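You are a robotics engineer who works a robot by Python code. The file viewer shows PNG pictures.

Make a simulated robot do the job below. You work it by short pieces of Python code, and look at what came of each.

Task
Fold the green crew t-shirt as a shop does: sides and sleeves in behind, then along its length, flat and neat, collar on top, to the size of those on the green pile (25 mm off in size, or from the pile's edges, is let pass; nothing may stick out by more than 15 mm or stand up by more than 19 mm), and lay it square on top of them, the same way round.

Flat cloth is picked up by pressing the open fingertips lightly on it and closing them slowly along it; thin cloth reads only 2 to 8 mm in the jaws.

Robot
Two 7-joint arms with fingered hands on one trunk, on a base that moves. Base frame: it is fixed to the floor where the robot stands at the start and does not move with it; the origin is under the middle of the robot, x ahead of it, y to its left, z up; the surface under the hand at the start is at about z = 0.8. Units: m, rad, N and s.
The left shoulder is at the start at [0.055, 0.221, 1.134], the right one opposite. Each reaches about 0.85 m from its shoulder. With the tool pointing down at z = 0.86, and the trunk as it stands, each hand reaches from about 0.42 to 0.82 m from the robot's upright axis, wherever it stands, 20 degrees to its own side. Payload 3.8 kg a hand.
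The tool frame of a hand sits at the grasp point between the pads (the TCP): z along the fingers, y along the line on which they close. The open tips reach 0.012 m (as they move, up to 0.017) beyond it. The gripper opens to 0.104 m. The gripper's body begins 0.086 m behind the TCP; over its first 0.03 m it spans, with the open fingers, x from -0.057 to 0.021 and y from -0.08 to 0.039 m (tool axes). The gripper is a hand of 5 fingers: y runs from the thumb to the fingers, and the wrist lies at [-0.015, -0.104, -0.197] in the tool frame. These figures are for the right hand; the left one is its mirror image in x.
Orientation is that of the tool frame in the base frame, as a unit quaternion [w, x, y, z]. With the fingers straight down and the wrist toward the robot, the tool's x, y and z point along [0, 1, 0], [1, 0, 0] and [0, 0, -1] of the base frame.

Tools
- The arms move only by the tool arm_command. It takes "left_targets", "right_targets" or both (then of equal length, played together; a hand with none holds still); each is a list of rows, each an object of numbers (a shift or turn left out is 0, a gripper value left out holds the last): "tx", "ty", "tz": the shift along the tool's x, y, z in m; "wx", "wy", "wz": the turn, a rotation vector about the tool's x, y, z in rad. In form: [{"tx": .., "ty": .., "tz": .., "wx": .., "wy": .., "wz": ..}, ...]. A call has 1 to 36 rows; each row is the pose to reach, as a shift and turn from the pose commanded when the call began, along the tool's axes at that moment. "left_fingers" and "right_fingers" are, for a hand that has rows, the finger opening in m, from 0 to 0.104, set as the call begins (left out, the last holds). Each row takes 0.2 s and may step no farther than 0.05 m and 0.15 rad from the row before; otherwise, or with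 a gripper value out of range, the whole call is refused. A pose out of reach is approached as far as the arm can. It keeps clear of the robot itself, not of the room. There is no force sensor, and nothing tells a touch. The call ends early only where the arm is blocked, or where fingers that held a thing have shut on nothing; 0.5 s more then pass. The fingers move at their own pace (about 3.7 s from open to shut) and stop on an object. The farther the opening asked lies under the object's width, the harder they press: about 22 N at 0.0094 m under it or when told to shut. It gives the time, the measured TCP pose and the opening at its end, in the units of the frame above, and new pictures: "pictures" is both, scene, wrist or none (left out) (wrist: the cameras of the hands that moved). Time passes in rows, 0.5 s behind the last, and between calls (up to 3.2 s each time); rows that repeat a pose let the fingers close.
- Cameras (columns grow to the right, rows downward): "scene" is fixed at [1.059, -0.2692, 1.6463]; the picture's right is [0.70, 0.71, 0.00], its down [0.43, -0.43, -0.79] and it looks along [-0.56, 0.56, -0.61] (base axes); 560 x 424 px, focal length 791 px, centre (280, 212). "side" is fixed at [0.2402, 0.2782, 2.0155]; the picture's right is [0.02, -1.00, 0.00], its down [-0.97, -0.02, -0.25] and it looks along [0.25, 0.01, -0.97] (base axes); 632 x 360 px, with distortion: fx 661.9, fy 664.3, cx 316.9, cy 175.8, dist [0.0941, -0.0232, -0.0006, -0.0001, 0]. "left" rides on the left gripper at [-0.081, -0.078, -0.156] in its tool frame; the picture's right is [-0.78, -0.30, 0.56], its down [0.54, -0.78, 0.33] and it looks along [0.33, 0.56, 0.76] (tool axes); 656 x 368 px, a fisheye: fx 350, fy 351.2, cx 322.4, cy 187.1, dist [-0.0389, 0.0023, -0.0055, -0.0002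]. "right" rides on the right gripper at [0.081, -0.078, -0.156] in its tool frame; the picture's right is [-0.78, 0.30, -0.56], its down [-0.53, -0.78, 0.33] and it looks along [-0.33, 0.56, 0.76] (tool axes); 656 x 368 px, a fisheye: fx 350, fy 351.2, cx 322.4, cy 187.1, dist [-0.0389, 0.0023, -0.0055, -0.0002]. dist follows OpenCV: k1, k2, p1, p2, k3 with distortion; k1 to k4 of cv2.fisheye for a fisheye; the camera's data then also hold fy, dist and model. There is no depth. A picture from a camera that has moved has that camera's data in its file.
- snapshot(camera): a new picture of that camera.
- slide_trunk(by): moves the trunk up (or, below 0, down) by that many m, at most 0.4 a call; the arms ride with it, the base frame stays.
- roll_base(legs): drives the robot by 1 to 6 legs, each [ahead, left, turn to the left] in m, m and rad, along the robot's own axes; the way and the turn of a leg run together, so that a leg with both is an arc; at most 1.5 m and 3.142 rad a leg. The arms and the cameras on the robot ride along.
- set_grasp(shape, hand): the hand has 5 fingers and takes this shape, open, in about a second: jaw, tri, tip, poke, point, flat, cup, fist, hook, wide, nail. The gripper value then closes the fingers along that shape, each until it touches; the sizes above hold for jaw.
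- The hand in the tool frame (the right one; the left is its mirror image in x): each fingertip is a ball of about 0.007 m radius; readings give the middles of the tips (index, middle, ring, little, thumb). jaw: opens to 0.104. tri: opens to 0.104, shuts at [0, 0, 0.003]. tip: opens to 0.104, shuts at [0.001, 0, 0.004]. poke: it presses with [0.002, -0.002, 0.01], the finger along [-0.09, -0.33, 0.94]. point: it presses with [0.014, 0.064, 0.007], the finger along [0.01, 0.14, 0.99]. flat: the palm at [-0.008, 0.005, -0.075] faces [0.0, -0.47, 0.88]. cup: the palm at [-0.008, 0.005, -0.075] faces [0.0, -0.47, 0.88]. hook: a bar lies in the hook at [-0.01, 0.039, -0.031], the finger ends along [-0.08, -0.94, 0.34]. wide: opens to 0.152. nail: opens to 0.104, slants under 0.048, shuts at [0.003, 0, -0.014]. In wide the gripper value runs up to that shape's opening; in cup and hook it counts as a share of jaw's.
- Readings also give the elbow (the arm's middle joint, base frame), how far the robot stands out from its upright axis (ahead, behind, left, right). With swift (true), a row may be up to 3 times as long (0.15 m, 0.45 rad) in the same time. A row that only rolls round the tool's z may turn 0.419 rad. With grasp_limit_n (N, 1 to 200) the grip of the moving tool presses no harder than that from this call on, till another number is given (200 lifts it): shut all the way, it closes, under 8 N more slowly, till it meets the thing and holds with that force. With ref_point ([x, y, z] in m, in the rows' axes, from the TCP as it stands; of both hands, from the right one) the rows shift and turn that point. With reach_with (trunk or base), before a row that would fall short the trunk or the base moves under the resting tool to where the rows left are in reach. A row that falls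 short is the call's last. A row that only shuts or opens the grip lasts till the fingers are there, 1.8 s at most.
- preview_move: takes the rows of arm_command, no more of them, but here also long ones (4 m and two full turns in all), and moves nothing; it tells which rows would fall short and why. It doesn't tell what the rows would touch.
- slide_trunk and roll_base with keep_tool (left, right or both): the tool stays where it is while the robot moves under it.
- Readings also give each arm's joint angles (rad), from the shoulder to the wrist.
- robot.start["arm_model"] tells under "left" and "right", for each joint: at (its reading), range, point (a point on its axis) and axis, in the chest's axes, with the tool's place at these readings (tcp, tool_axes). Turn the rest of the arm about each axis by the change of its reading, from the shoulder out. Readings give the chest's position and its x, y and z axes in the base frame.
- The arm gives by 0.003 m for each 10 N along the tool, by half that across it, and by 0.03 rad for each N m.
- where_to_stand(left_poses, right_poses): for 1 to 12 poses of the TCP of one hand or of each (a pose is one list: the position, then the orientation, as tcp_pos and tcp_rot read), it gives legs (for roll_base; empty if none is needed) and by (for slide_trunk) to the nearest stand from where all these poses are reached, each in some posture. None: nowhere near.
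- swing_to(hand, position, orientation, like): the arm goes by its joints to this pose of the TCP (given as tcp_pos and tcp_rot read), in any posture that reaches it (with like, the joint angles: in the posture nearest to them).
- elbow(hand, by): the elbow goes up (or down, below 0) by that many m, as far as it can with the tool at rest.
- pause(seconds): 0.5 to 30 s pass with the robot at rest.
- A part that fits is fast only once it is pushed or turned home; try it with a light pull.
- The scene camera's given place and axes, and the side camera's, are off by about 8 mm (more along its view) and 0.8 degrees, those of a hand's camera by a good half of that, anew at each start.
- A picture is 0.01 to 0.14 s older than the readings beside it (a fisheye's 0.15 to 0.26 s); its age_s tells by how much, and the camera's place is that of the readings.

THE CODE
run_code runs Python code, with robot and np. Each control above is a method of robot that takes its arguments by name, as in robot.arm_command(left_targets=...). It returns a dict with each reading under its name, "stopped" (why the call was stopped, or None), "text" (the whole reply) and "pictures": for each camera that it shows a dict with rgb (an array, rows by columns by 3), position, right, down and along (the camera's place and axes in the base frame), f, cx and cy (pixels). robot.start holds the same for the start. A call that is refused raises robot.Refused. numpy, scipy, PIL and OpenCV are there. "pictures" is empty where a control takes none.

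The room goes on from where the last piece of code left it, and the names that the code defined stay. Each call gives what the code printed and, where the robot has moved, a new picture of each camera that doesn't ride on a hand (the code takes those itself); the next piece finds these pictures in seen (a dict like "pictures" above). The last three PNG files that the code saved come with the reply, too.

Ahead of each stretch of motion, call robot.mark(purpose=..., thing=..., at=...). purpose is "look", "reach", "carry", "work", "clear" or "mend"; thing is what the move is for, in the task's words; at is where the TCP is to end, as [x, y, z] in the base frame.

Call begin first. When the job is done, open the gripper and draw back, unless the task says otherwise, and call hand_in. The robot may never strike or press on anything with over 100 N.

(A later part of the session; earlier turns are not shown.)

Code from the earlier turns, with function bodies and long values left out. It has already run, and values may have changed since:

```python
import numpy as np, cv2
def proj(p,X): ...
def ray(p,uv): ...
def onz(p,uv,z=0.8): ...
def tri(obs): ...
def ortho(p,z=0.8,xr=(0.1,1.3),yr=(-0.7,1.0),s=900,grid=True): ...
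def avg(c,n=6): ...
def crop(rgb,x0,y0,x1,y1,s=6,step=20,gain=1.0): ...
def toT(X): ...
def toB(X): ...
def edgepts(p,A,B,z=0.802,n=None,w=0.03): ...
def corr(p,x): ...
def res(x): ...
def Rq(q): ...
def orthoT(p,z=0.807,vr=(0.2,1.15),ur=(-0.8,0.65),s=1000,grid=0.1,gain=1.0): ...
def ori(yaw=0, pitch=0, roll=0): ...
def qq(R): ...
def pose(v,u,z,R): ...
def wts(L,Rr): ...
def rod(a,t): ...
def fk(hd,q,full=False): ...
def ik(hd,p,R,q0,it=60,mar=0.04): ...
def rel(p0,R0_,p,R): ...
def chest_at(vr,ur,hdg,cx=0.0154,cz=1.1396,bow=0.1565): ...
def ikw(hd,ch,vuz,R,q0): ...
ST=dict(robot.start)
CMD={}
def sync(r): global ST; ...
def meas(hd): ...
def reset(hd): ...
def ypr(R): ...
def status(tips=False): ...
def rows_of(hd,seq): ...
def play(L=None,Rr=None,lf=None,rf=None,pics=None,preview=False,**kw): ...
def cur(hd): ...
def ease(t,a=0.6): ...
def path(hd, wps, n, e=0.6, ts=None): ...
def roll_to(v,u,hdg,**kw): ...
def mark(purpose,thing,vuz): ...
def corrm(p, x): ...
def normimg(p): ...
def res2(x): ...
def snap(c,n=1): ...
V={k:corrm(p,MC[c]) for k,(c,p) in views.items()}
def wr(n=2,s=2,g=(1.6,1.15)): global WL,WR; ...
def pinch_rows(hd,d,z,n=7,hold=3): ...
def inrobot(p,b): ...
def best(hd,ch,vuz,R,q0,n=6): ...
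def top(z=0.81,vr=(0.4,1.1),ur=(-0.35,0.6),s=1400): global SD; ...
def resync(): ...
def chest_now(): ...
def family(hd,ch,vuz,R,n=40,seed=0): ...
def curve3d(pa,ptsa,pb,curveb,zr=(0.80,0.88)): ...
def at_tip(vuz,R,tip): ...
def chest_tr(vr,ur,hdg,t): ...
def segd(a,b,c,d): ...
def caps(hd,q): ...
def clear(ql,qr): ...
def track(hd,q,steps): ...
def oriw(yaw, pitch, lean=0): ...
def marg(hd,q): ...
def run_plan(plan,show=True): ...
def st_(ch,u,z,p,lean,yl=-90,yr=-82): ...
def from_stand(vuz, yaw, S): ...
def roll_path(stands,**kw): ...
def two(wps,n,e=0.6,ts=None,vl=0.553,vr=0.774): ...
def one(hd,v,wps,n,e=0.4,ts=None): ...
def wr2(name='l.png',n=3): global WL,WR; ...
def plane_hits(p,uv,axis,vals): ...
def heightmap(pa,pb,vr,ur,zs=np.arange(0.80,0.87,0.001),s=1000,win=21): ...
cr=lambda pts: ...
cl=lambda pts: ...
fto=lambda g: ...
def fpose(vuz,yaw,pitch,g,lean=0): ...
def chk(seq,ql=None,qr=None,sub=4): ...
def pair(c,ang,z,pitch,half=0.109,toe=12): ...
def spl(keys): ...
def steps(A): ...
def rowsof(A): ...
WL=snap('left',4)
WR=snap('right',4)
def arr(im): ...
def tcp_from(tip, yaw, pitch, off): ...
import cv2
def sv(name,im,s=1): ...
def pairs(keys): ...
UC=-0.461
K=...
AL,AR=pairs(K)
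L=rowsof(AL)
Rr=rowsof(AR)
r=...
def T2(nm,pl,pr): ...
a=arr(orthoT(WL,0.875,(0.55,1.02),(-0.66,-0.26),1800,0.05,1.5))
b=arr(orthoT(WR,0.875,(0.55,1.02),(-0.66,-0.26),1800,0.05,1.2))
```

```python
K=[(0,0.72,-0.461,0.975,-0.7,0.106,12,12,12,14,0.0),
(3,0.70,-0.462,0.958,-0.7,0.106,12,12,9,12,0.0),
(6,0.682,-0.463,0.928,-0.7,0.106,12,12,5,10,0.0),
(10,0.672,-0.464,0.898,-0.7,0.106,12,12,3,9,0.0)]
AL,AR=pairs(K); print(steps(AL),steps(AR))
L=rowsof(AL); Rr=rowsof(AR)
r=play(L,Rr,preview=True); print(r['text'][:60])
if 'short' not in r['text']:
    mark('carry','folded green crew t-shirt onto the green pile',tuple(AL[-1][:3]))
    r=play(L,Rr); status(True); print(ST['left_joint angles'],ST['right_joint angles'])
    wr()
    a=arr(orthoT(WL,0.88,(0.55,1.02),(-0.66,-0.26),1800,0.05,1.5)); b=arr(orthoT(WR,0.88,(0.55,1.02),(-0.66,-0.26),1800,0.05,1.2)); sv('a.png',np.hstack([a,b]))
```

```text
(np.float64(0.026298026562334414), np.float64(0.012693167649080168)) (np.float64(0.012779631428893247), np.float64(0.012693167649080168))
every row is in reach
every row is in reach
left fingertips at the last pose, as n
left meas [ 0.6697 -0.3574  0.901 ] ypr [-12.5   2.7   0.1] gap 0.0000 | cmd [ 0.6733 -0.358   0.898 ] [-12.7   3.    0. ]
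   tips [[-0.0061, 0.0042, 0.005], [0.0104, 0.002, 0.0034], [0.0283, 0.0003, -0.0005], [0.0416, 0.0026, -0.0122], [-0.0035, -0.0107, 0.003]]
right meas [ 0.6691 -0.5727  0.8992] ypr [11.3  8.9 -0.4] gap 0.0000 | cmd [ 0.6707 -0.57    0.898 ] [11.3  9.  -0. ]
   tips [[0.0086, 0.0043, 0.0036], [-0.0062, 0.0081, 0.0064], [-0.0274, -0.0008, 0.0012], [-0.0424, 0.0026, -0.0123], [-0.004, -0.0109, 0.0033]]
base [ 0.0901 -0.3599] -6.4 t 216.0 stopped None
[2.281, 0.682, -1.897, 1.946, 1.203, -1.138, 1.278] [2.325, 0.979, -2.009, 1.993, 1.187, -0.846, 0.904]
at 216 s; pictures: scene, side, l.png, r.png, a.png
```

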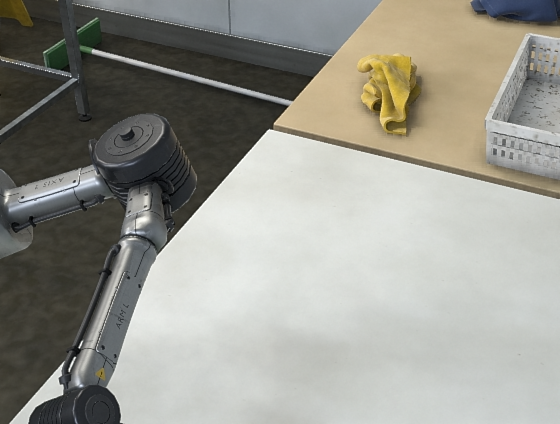

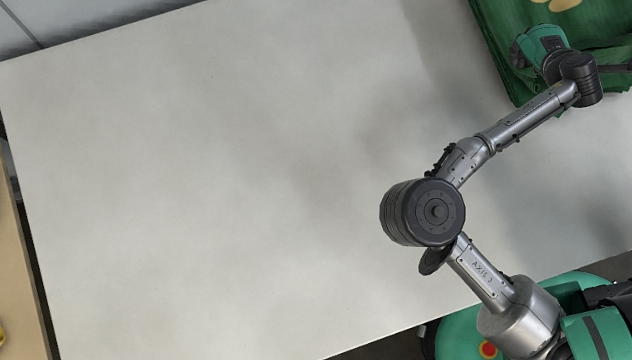

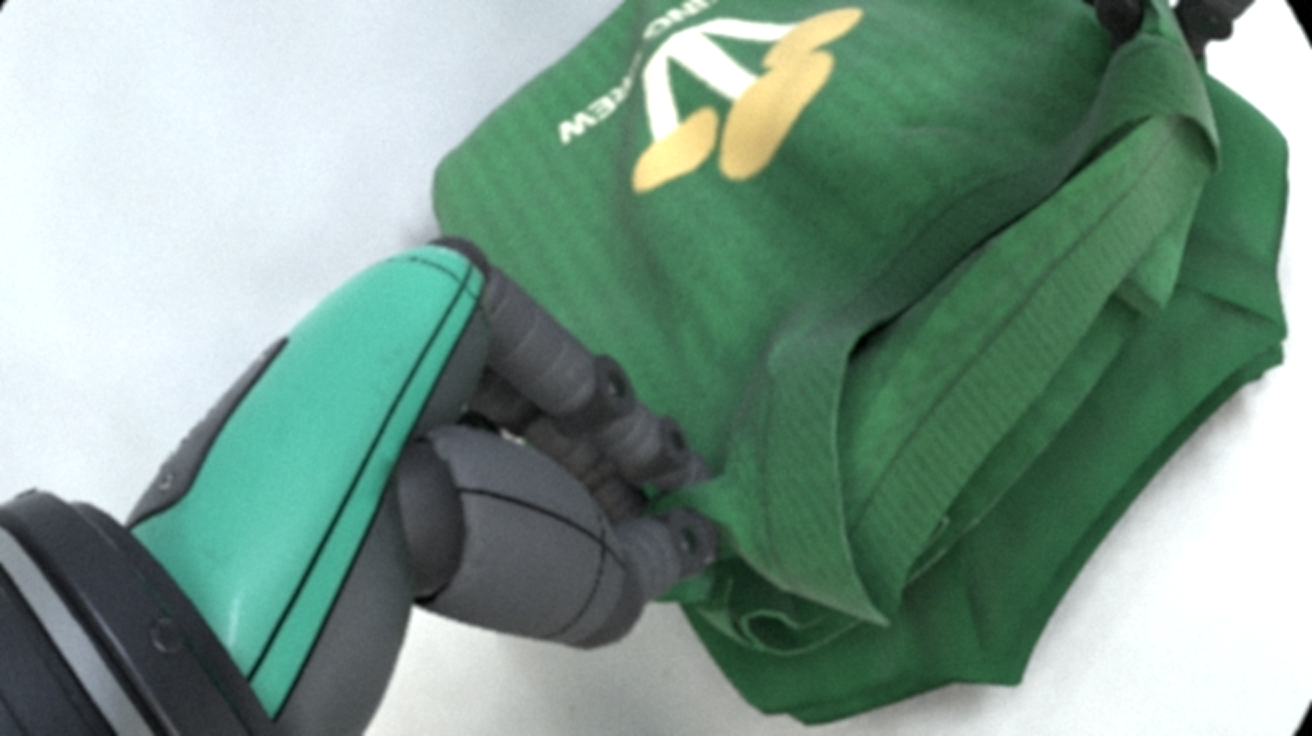

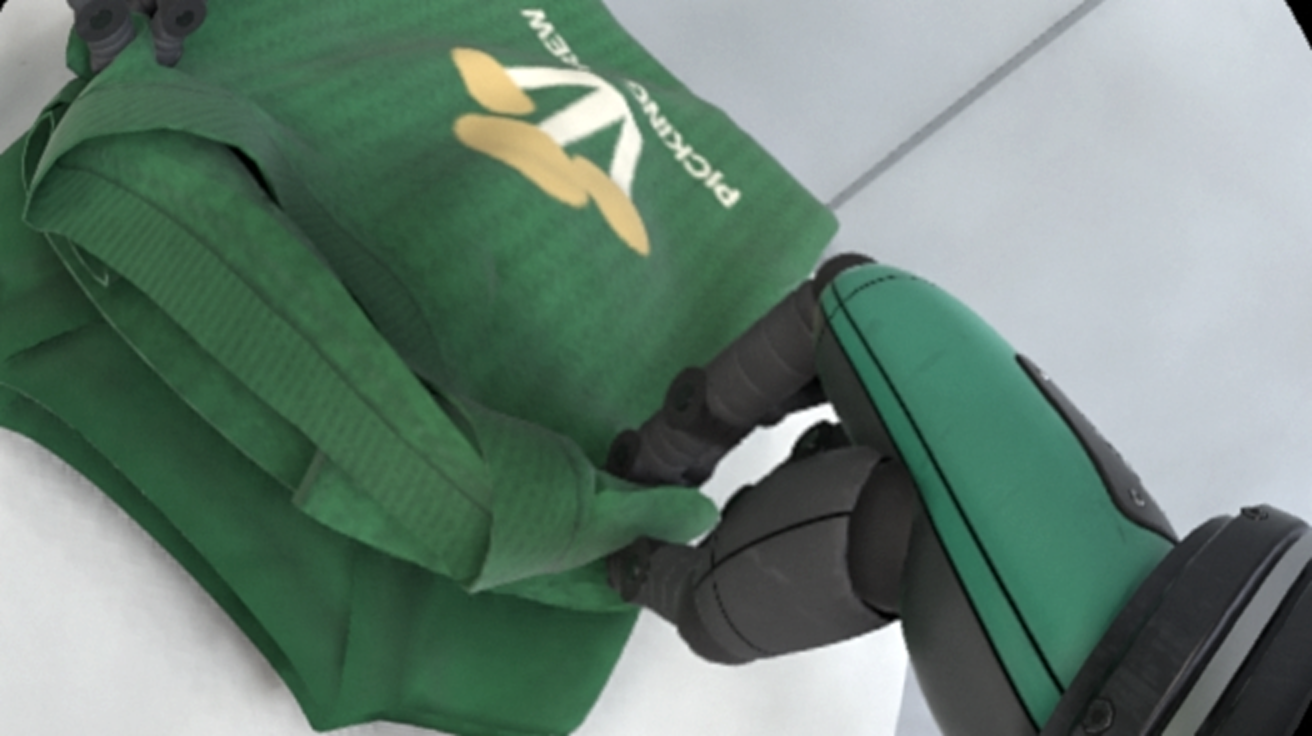

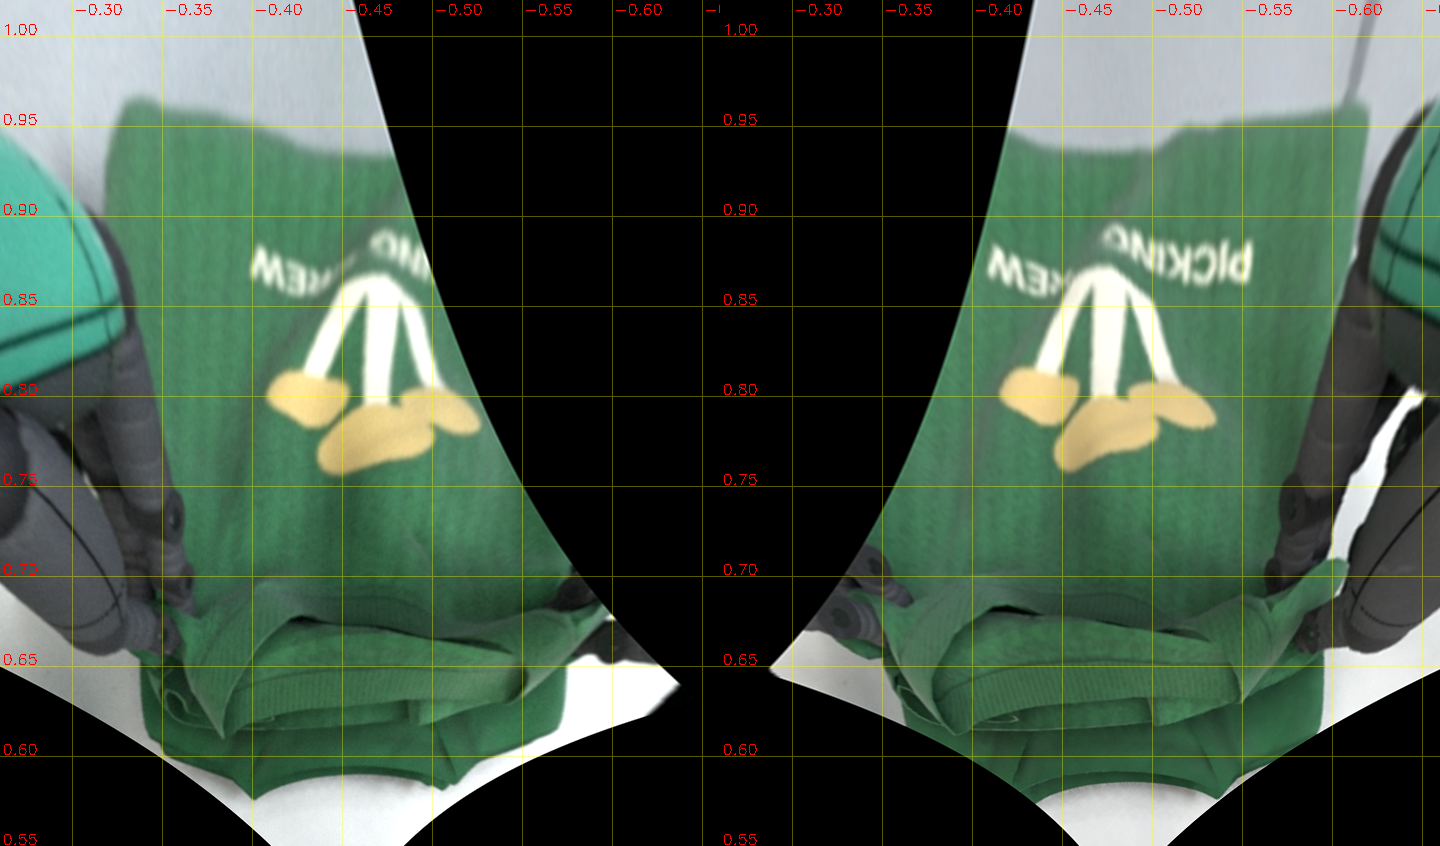

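```python
SD=snap('side',4); V['l7']=WL; V['r7']=WR; V['side7']=SD
sv('b.png',arr(crop(SD['rgb'],450,0,632,140,6,20,1.7)))
def blobs(p):
    rgb=p['rgb'].astype(float); m=((rgb[...,0]>rgb[...,2]*1.35)&(rgb[...,0]>rgb[...,1]*1.02)&(rgb[...,0]>80)).astype(np.uint8)
    n,lab,st,ce=cv2.connectedComponentsWithStats(m,connectivity=4)
    return [(np.round(ce[i],1).tolist(),int(st[i,4])) for i in range(1,n) if st[i,4]>40]
print(blobs(WL),blobs(WR),blobs(SD))
T2('W top',(558,128),(520,14)); T2('left mush tip',(637,192),(455,49)); T2('right mush tip',(862,12),(646,254)); T2('mid mush',(733,179),(456,124)); T2('stem apex',(692,28),(597,76))
T2('collar L',(888,624),(25,220)); T2('collar R',(1216,170),(474,590)); T2('pile collar R tip',(1286,336),(319,730)); T2('flap R',(1155,316),(293,503))
```

```text
[([389.3, 46.5], 2271), ([338.3, 74.9], 856)] [([245.1, 41.0], 702), ([276.0, 84.3], 1965)] [([562.3, 4.3], 259), ([16.9, 287.7], 5622), ([487.8, 349.4], 246)]
W top [ 0.899  -0.4003  0.8659] [[2.2, 2.6], [2.6, -2.0]]
left mush tip [ 0.8203 -0.4073  0.865 ] [[-1.3, -2.0], [-1.9, 1.3]]
right mush tip [ 0.8027 -0.5369  0.8651] [[-1.5, -2.5], [-2.6, 1.6]]
mid mush [ 0.7868 -0.4395  0.8599] [[-1.1, -1.6], [-1.6, 1.1]]
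stem apex [ 0.8104 -0.4708  0.9098] [[-0.3, -0.4], [-0.4, 0.3]]
collar L [ 0.6144 -0.3821  0.8678] [[-1.6, -3.4], [-2.7, 1.7]]
collar R [ 0.6361 -0.5534  0.8639] [[-1.6, -2.6], [-2.6, 2.0]]
pile collar R tip [ 0.5865 -0.548   0.814 ] [[1.3, 1.9], [1.7, -1.8]]
flap R [ 0.6251 -0.4999  0.8547] [[-1.0, -1.6], [-1.5, 1.2]]
at 220 s; pictures: b.png
```

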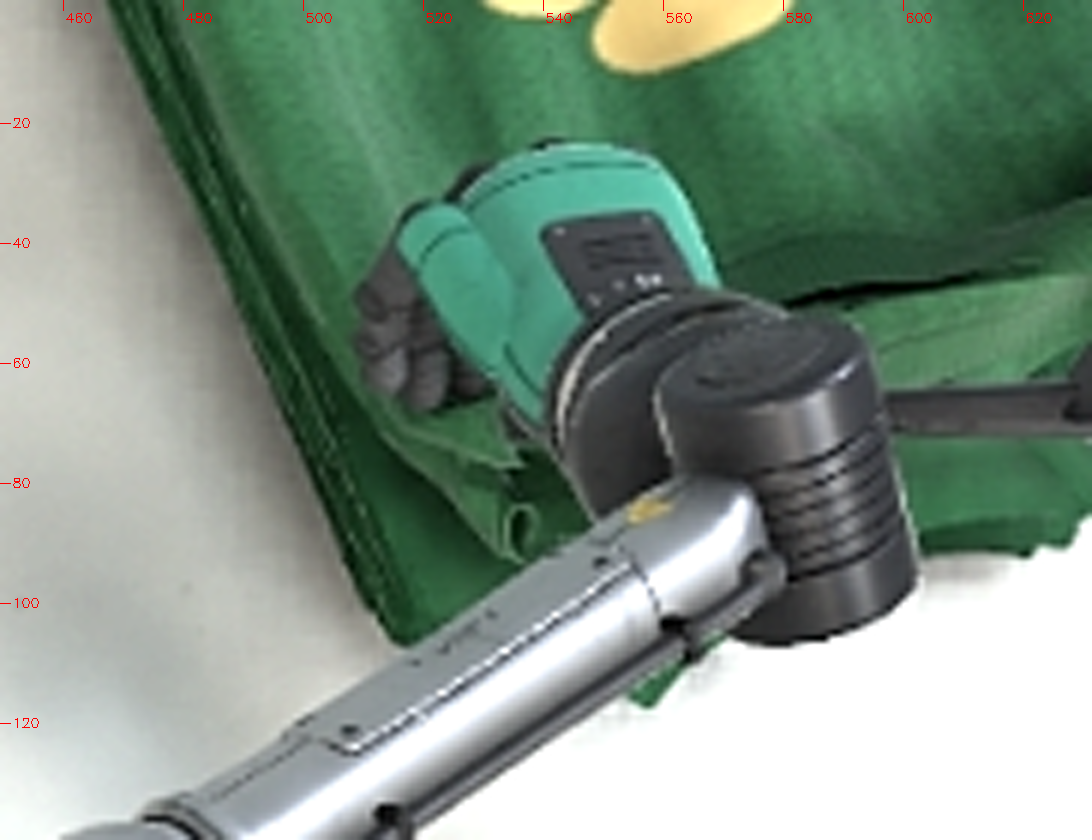

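```python
K=[(0,0.672,-0.464,0.898,-0.7,0.106,12,12,3,9,0.0),
(3,0.668,-0.464,0.878,-0.7,0.106,12,12,6,11,0.001),
(6,0.667,-0.464,0.861,-0.7,0.106,12,12,8,12,0.001)]
AL,AR=pairs(K)
L=rowsof(AL); Rr=rowsof(AR)
r=play(L,Rr,preview=True); print(r['text'][:60])
if 'short' not in r['text']:
    mark('carry','folded green crew t-shirt onto the green pile',tuple(AL[-1][:3]))
    r=play(L,Rr); status(True)
    wr()
    a=arr(orthoT(WL,0.86,(0.55,1.02),(-0.66,-0.26),1800,0.05,1.5)); b=arr(orthoT(WR,0.86,(0.55,1.02),(-0.66,-0.26),1800,0.05,1.2)); sv('a.png',np.hstack([a,b]))
```

```text
every row is in reach
every row is in reach
left fingertips at the last pose, as n
left meas [ 0.6646 -0.3571  0.8658] ypr [-12.6   7.5  -0.2] gap 0.0000 | cmd [ 0.6688 -0.358   0.861 ] [-12.7   8.    0. ]
   tips [[-0.0061, 0.0042, 0.005], [0.0104, 0.002, 0.0034], [0.0283, 0.0003, -0.0005], [0.0416, 0.0026, -0.0122], [-0.0035, -0.0107, 0.003]]
right meas [ 0.6636 -0.5726  0.8665] ypr [11.5 11.8 -0.3] gap 0.0000 | cmd [ 0.6652 -0.57    0.861 ] [11.3 12.  -0. ]
   tips [[0.0086, 0.0043, 0.0036], [-0.0062, 0.0081, 0.0064], [-0.0274, -0.0008, 0.0012], [-0.0424, 0.0026, -0.0123], [-0.004, -0.0109, 0.0033]]
base [ 0.0901 -0.3599] -6.4 t 224.3 stopped None
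at 224 s; pictures: scene, side, l.png, r.png, a.png
```

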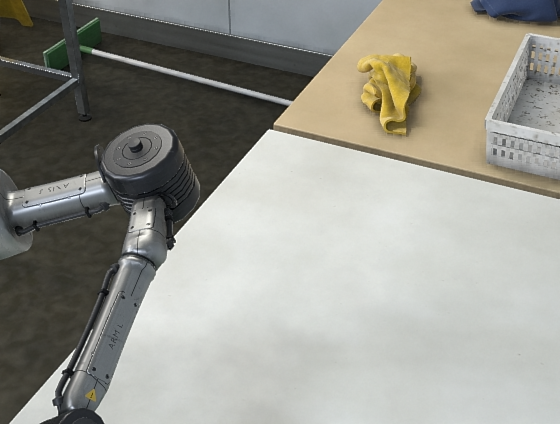

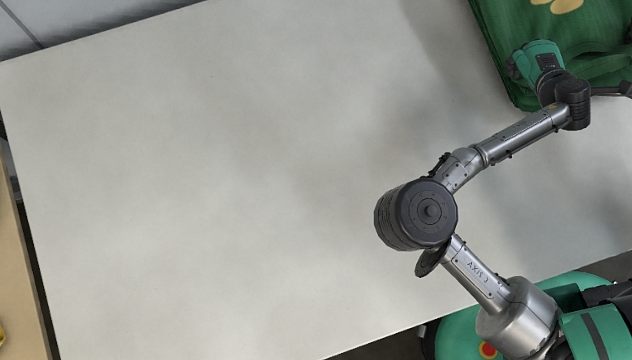

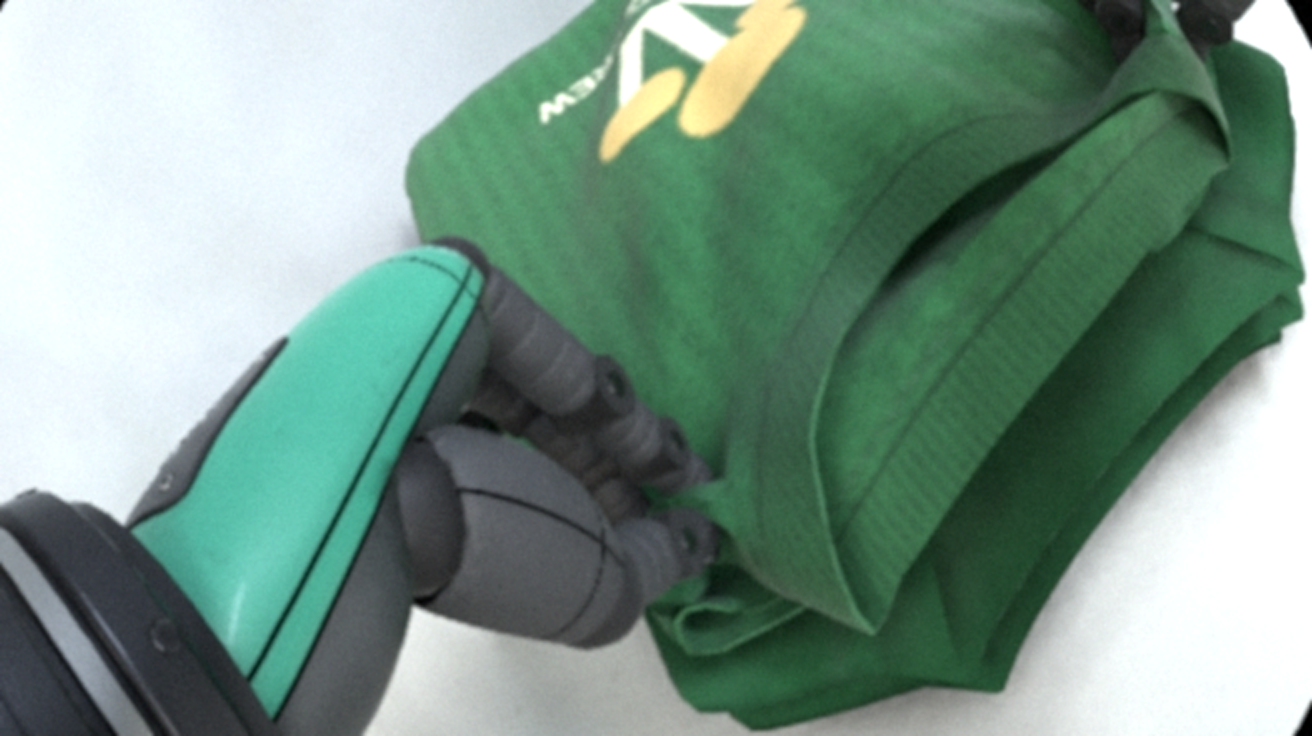

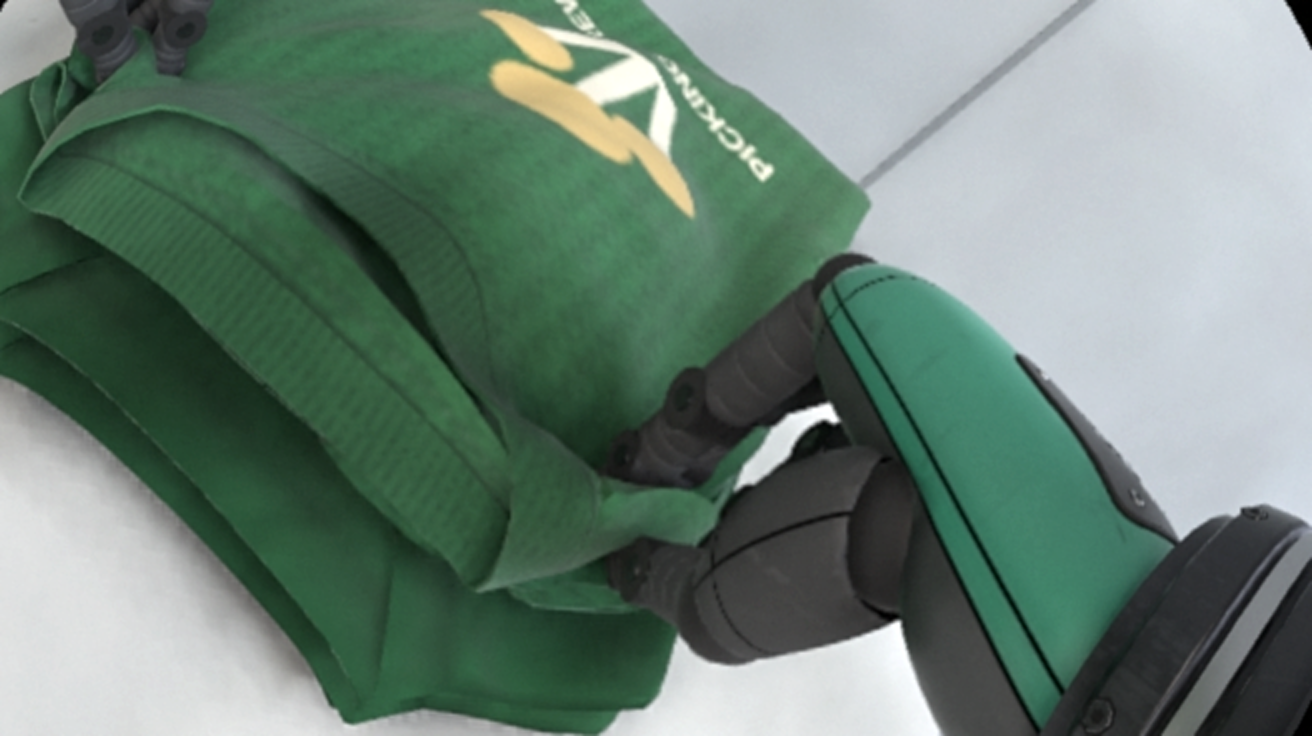

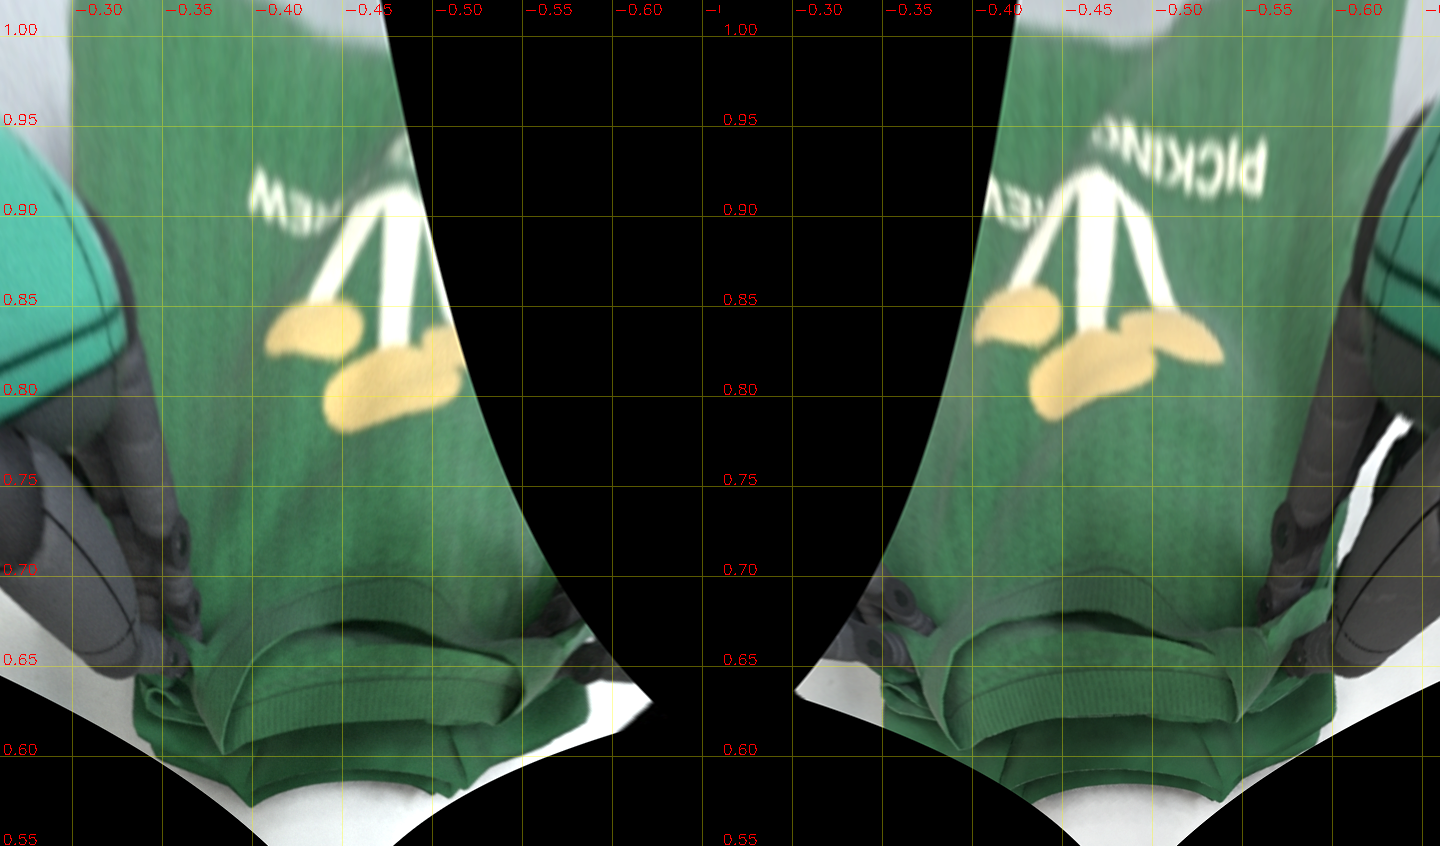

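```python
def spread(hd,yaw,p0,p1,G,dz,n=10):
    c0=np.array(toT(CMD[hd][0])); F=c0+toT(ori(yaw,p0).apply([0,0.005,0.004])); rows=[]
    for k in range(1,n+1):
        g=min(G,0.0053*k); s=g/G; p=p0+(p1-p0)*min(1,1.5*s)
        c=tcp_from((F[0],F[1],F[2]+dz*min(1,k/2)),yaw,p,[0,0.005+g/2+0.002*s,0.004]); rows.append((c,ori(yaw,p)))
    return rows
L=spread('left',-12.7,8,5,0.042,0.0005); Rr=spread('right',11.3,12,5,0.046,0.002)
print(np.round(L[-1][0],4),np.round(Rr[-1][0],4))
r=play(L,Rr,preview=True); print(r['text'][:60])
if 'short' not in r['text']:
    mark('work','green crew t-shirt: spread the shoulder corners flat',tuple(L[-1][0]))
    r=play(L,Rr,lf=0.042,rf=0.046); status(True)
    wr()
    a=arr(orthoT(WL,0.86,(0.55,0.8),(-0.66,-0.26),1800,0.05,1.5)); b=arr(orthoT(WR,0.86,(0.55,0.8),(-0.66,-0.26),1800,0.05,1.2)); sv('a.png',np.hstack([a,b]))
```

```text
[ 0.6466 -0.353   0.8598] [ 0.6412 -0.5748  0.8615]
every row is in reach
every row is in reach
left fingertips at the last pose, as n
left meas [ 0.6428 -0.3523  0.8632] ypr [-12.5   4.5  -0.1] gap 0.0418 | cmd [ 0.6466 -0.353   0.8598] [-12.7   5.    0. ]
   tips [[-0.0065, 0.0287, 0.0039], [0.0109, 0.0279, 0.004], [0.027, 0.0286, -0.0001], [0.0432, 0.0291, -0.0116], [-0.0003, -0.0294, 0.0025]]
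right meas [ 0.6396 -0.5784  0.8638] ypr [11.7  4.7 -0.7] gap 0.0332 | cmd [ 0.6412 -0.5748  0.8615] [11.3  5.   0. ]
   tips [[0.0056, 0.0254, 0.0035], [-0.011, 0.0273, 0.004], [-0.0276, 0.0216, -0.0007], [-0.0434, 0.0232, -0.0116], [-0.0002, -0.0197, 0.002]]
base [ 0.0901 -0.3599] -6.4 t 226.8 stopped None
at 227 s; pictures: scene, side, l.png, r.png, a.png
```

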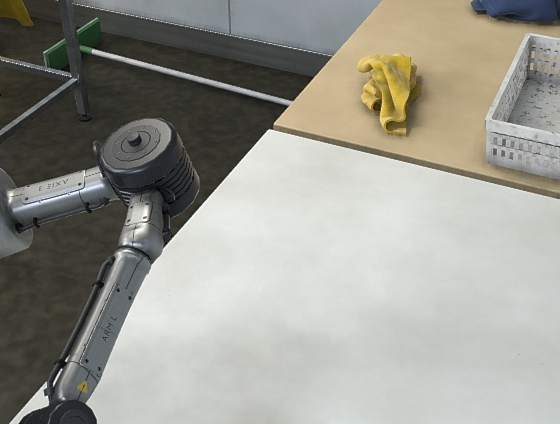

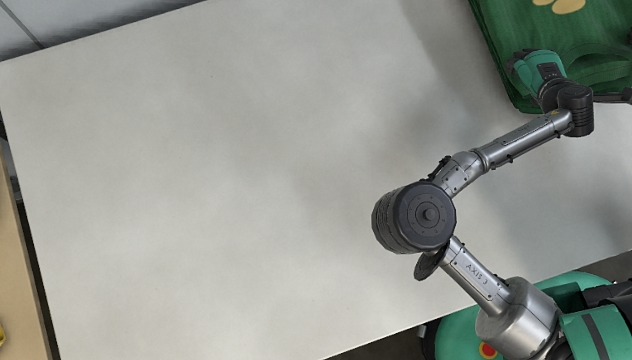

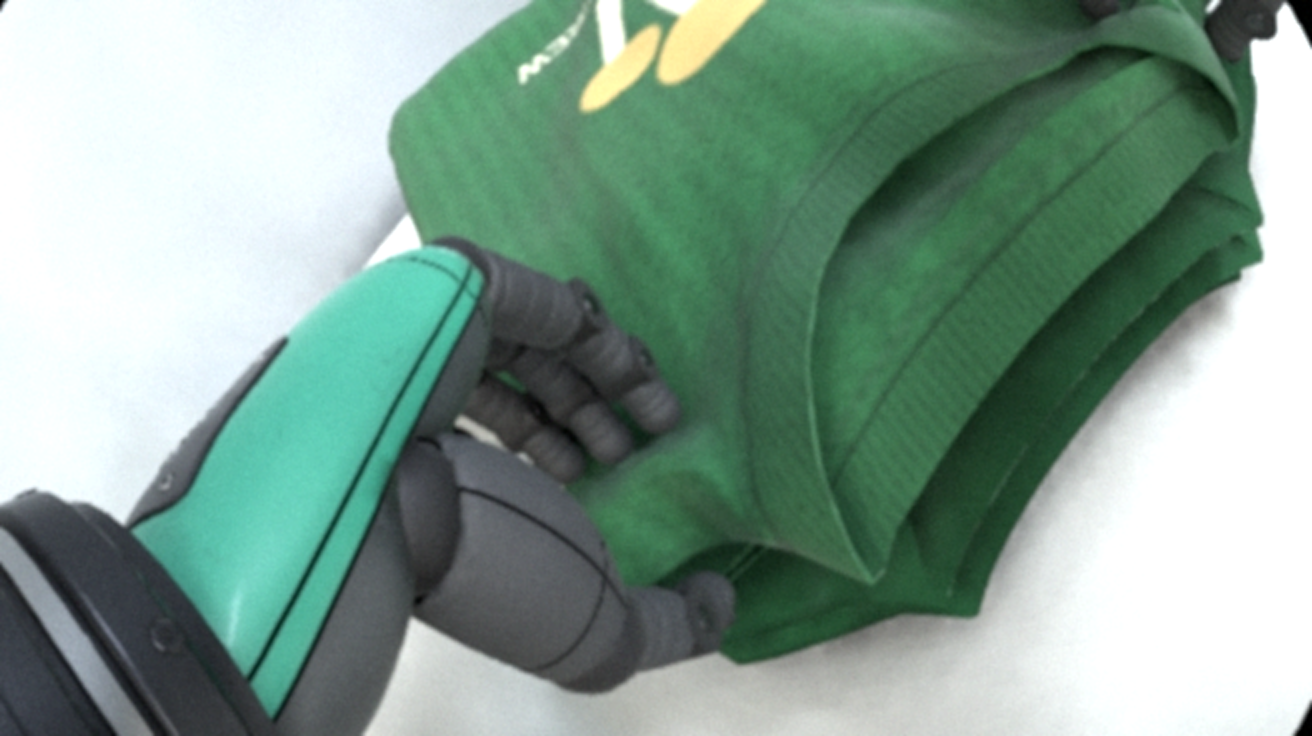

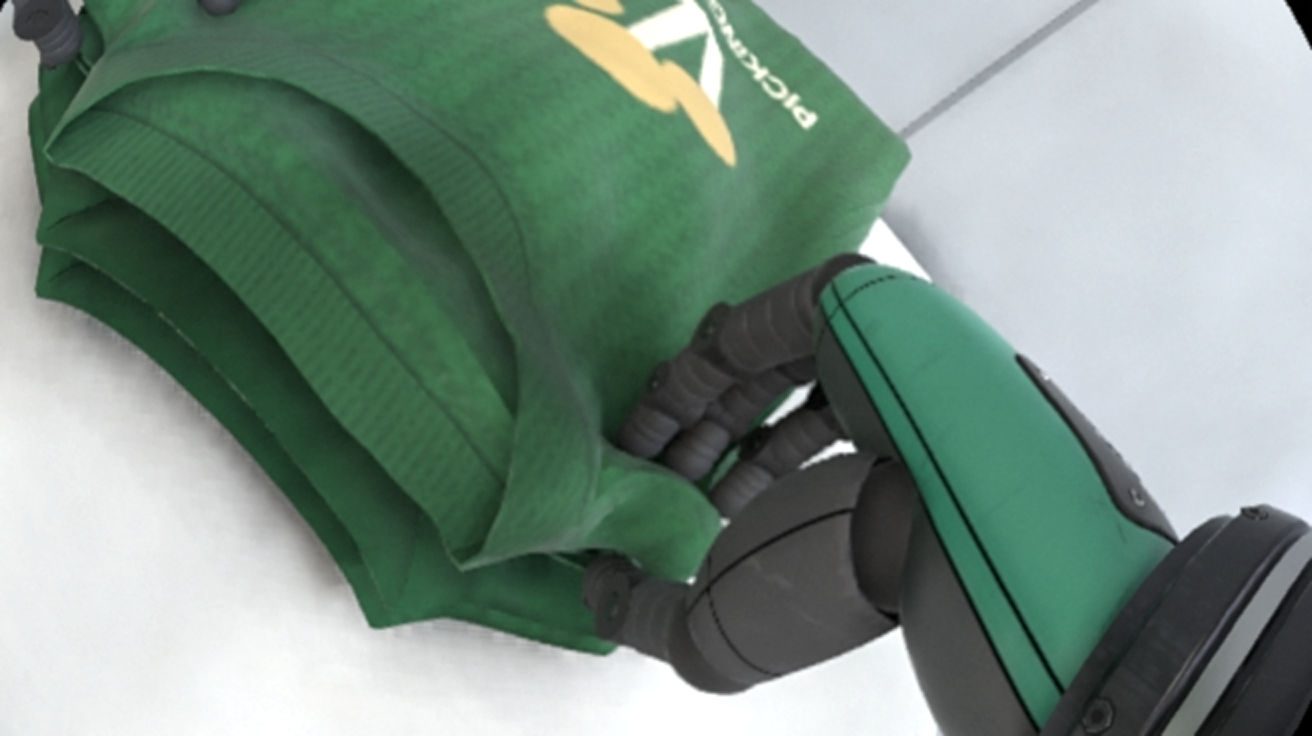

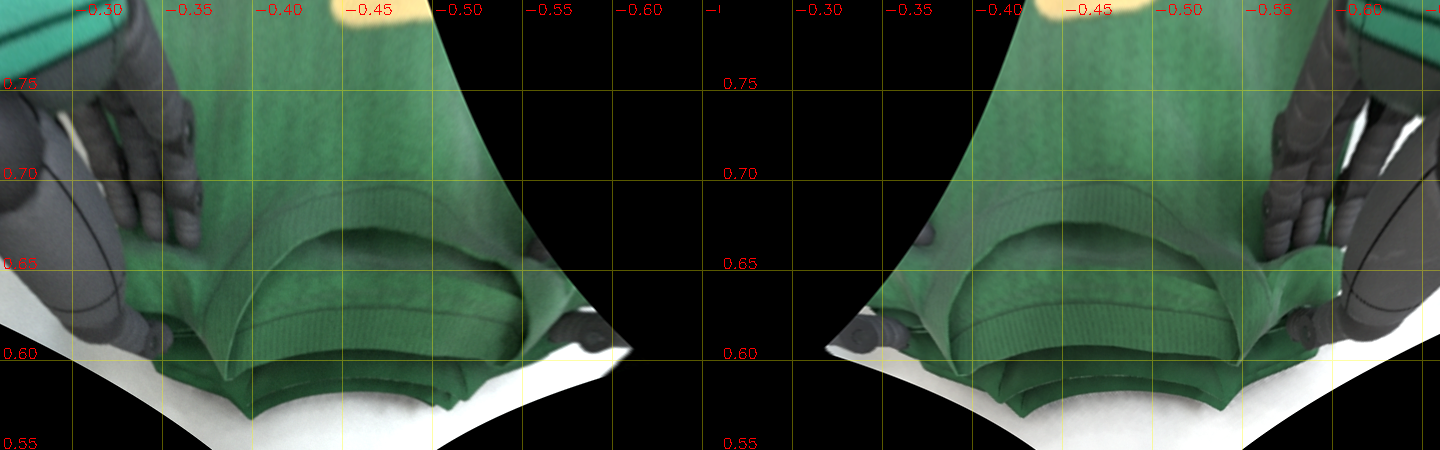

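```python
KL=[(0,0.6466,-0.353,0.8598,-12.7,5),(3,0.642,-0.352,0.875,-12.7,4),(6,0.637,-0.348,0.915,-13,2),(11,0.655,-0.335,0.985,-16,-2)]
KR=[(0,0.6412,-0.5748,0.8615,11.3,5),(3,0.636,-0.576,0.876,11.3,4),(6,0.631,-0.58,0.915,12,2),(11,0.655,-0.593,0.985,16,-2)]
AL=spl(KL); AR=spl(KR); L=rowsof(AL); Rr=rowsof(AR)
r=play(L,Rr,preview=True); print(r['text'][:60])
if 'short' not in r['text']:
    mark('clear','folded green crew t-shirt on the pile',tuple(AL[-1][:3]))
    r=play(L,Rr); status(True)
    wr(4)
    SD=snap('side',4); V['l8']=WL; V['r8']=WR; V['side8']=SD
    a=arr(orthoT(WL,0.875,(0.55,1.0),(-0.66,-0.26),1800,0.05,1.5)); b=arr(orthoT(WR,0.875,(0.55,1.0),(-0.66,-0.26),1800,0.05,1.2)); sv('a.png',np.hstack([a,b]))
```

```text
every row is in reach
every row is in reach
left fingertips at the last pose, as n
left meas [ 0.6526 -0.335   0.9882] ypr [-15.9  -2.5   0.2] gap 0.0415 | cmd [ 0.655 -0.335  0.985] [-16.  -2.   0.]
   tips [[-0.0054, 0.029, 0.0043], [0.0109, 0.0279, 0.004], [0.027, 0.0286, -0.0001], [0.0432, 0.0291, -0.0116], [-0.0003, -0.0294, 0.0025]]
right meas [ 0.6537 -0.5947  0.9863] ypr [15.7 -2.4 -0.4] gap 0.0446 | cmd [ 0.655 -0.593  0.985] [16. -2.  0.]
   tips [[0.0055, 0.0307, 0.0039], [-0.0108, 0.0297, 0.0042], [-0.0283, 0.0313, 0.0001], [-0.0417, 0.0327, -0.0123], [0.0001, -0.0306, 0.0034]]
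base [ 0.09   -0.3599] -6.4 t 233.2 stopped None
at 233 s; pictures: scene, side, l.png, r.png, a.png
```

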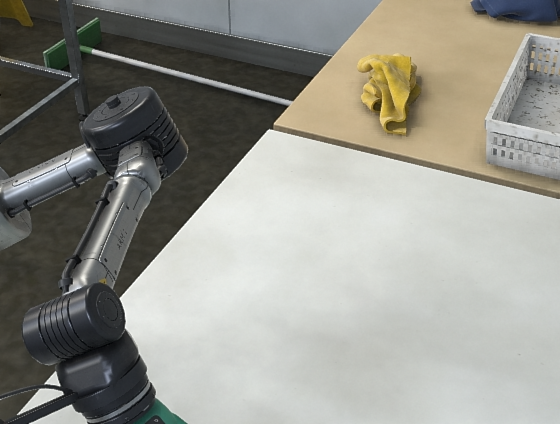

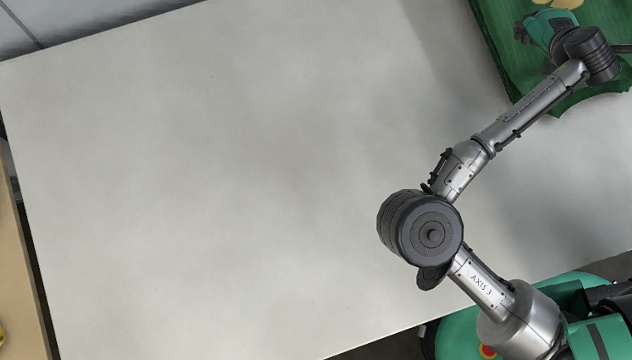

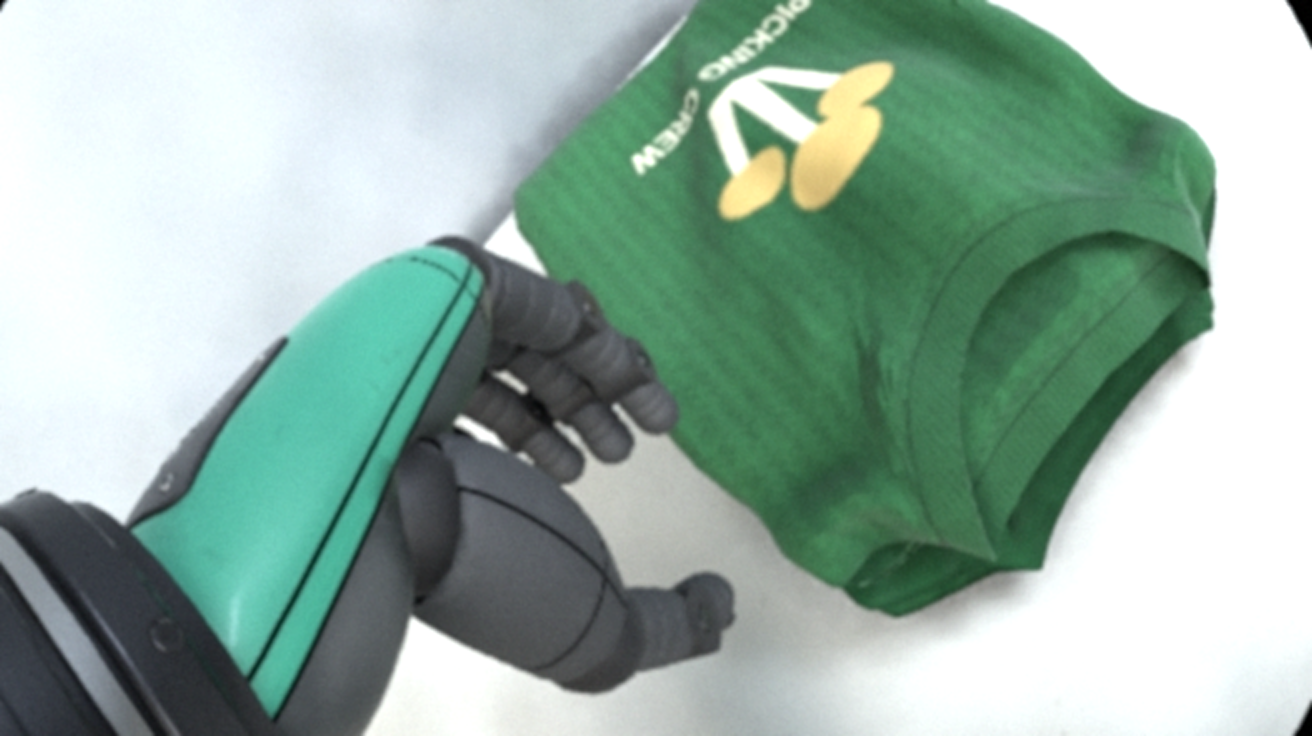

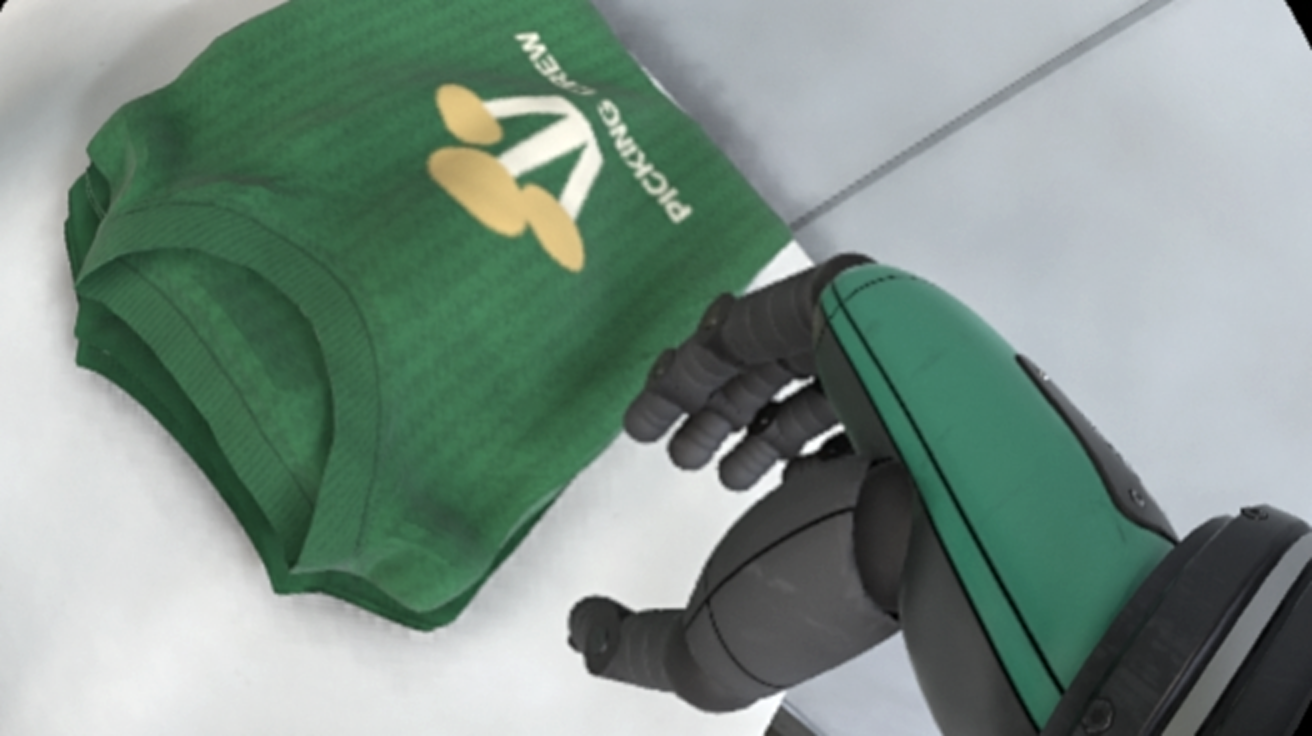

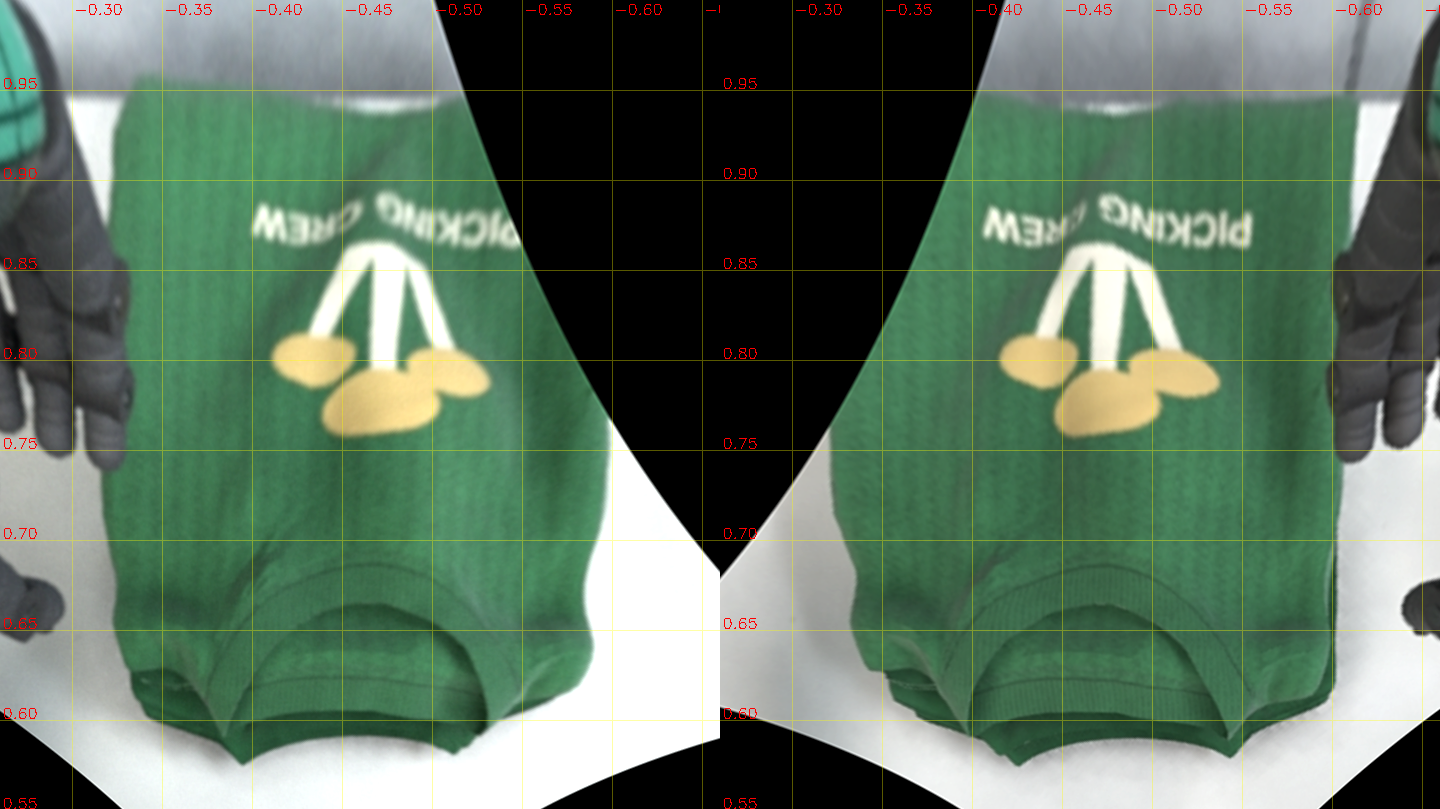

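```python
def raw_ortho(p,z,vr,ur,s):
    vs=np.arange(vr[1],vr[0],-1/s); us=np.arange(ur[1],ur[0],-1/s)
    U,Vv=np.meshgrid(us,vs); c,s_=np.cos(np.radians(20.6)),np.sin(np.radians(20.6))
    X=np.stack([Vv*c-U*s_,Vv*s_+U*c,np.full_like(U,z) if np.isscalar(z) else z],-1).reshape(-1,3)
    px=np.asarray(proj(p,X)).reshape(U.shape+(2,)).astype(np.float32)
    im=cv2.remap(p['rgb'].astype(np.float32),px[...,0],px[...,1],cv2.INTER_CUBIC,borderValue=0)
    return im,px
print(WL.keys(), np.round(toT(WL['position']),3), np.round(toT(WR['position']),3), toB((1,0,0)))
WLa=snap('left',12); WRa=snap('right',12); SDa=snap('side',8); V['l8']=WLa; V['r8']=WRa; V['side8']=SDa
print(WLa['rgb'].dtype)
vr=(0.50,1.0); ur=(-0.68,-0.24); s=1000
A,pxa=raw_ortho(WLa,0.875,vr,ur,s); B,pxb=raw_ortho(WRa,0.875,vr,ur,s)
def hp(im):
    g=np.log(im.sum(-1)+15); h=cv2.GaussianBlur(g,(0,0),1.2)-cv2.GaussianBlur(g,(0,0),5)
    return h/np.sqrt(cv2.GaussianBlur(h*h,(0,0),10)+1e-5)
a=hp(A); b=hp(B)
sv('a.png',np.hstack([a,b])*50+128,2)
```

```text
dict_keys(['position', 'right', 'down', 'along', 'f', 'cx', 'cy', 'fy', 'dist', 'model', 'age_s', 'rgb']) [ 0.565 -0.393  1.147] [ 0.566 -0.534  1.144] [0.9361 0.3518 0.    ]
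uint8
code100:14: RuntimeWarning: invalid value encountered in log
  g=np.log(im.sum(-1)+15); h=cv2.GaussianBlur(g,(0,0),1.2)-cv2.GaussianBlur(g,(0,0),5)
code85:4: RuntimeWarning: invalid value encountered in cast
  im=np.clip(im,0,255).astype(np.uint8)
at 233 s; pictures: a.png
```

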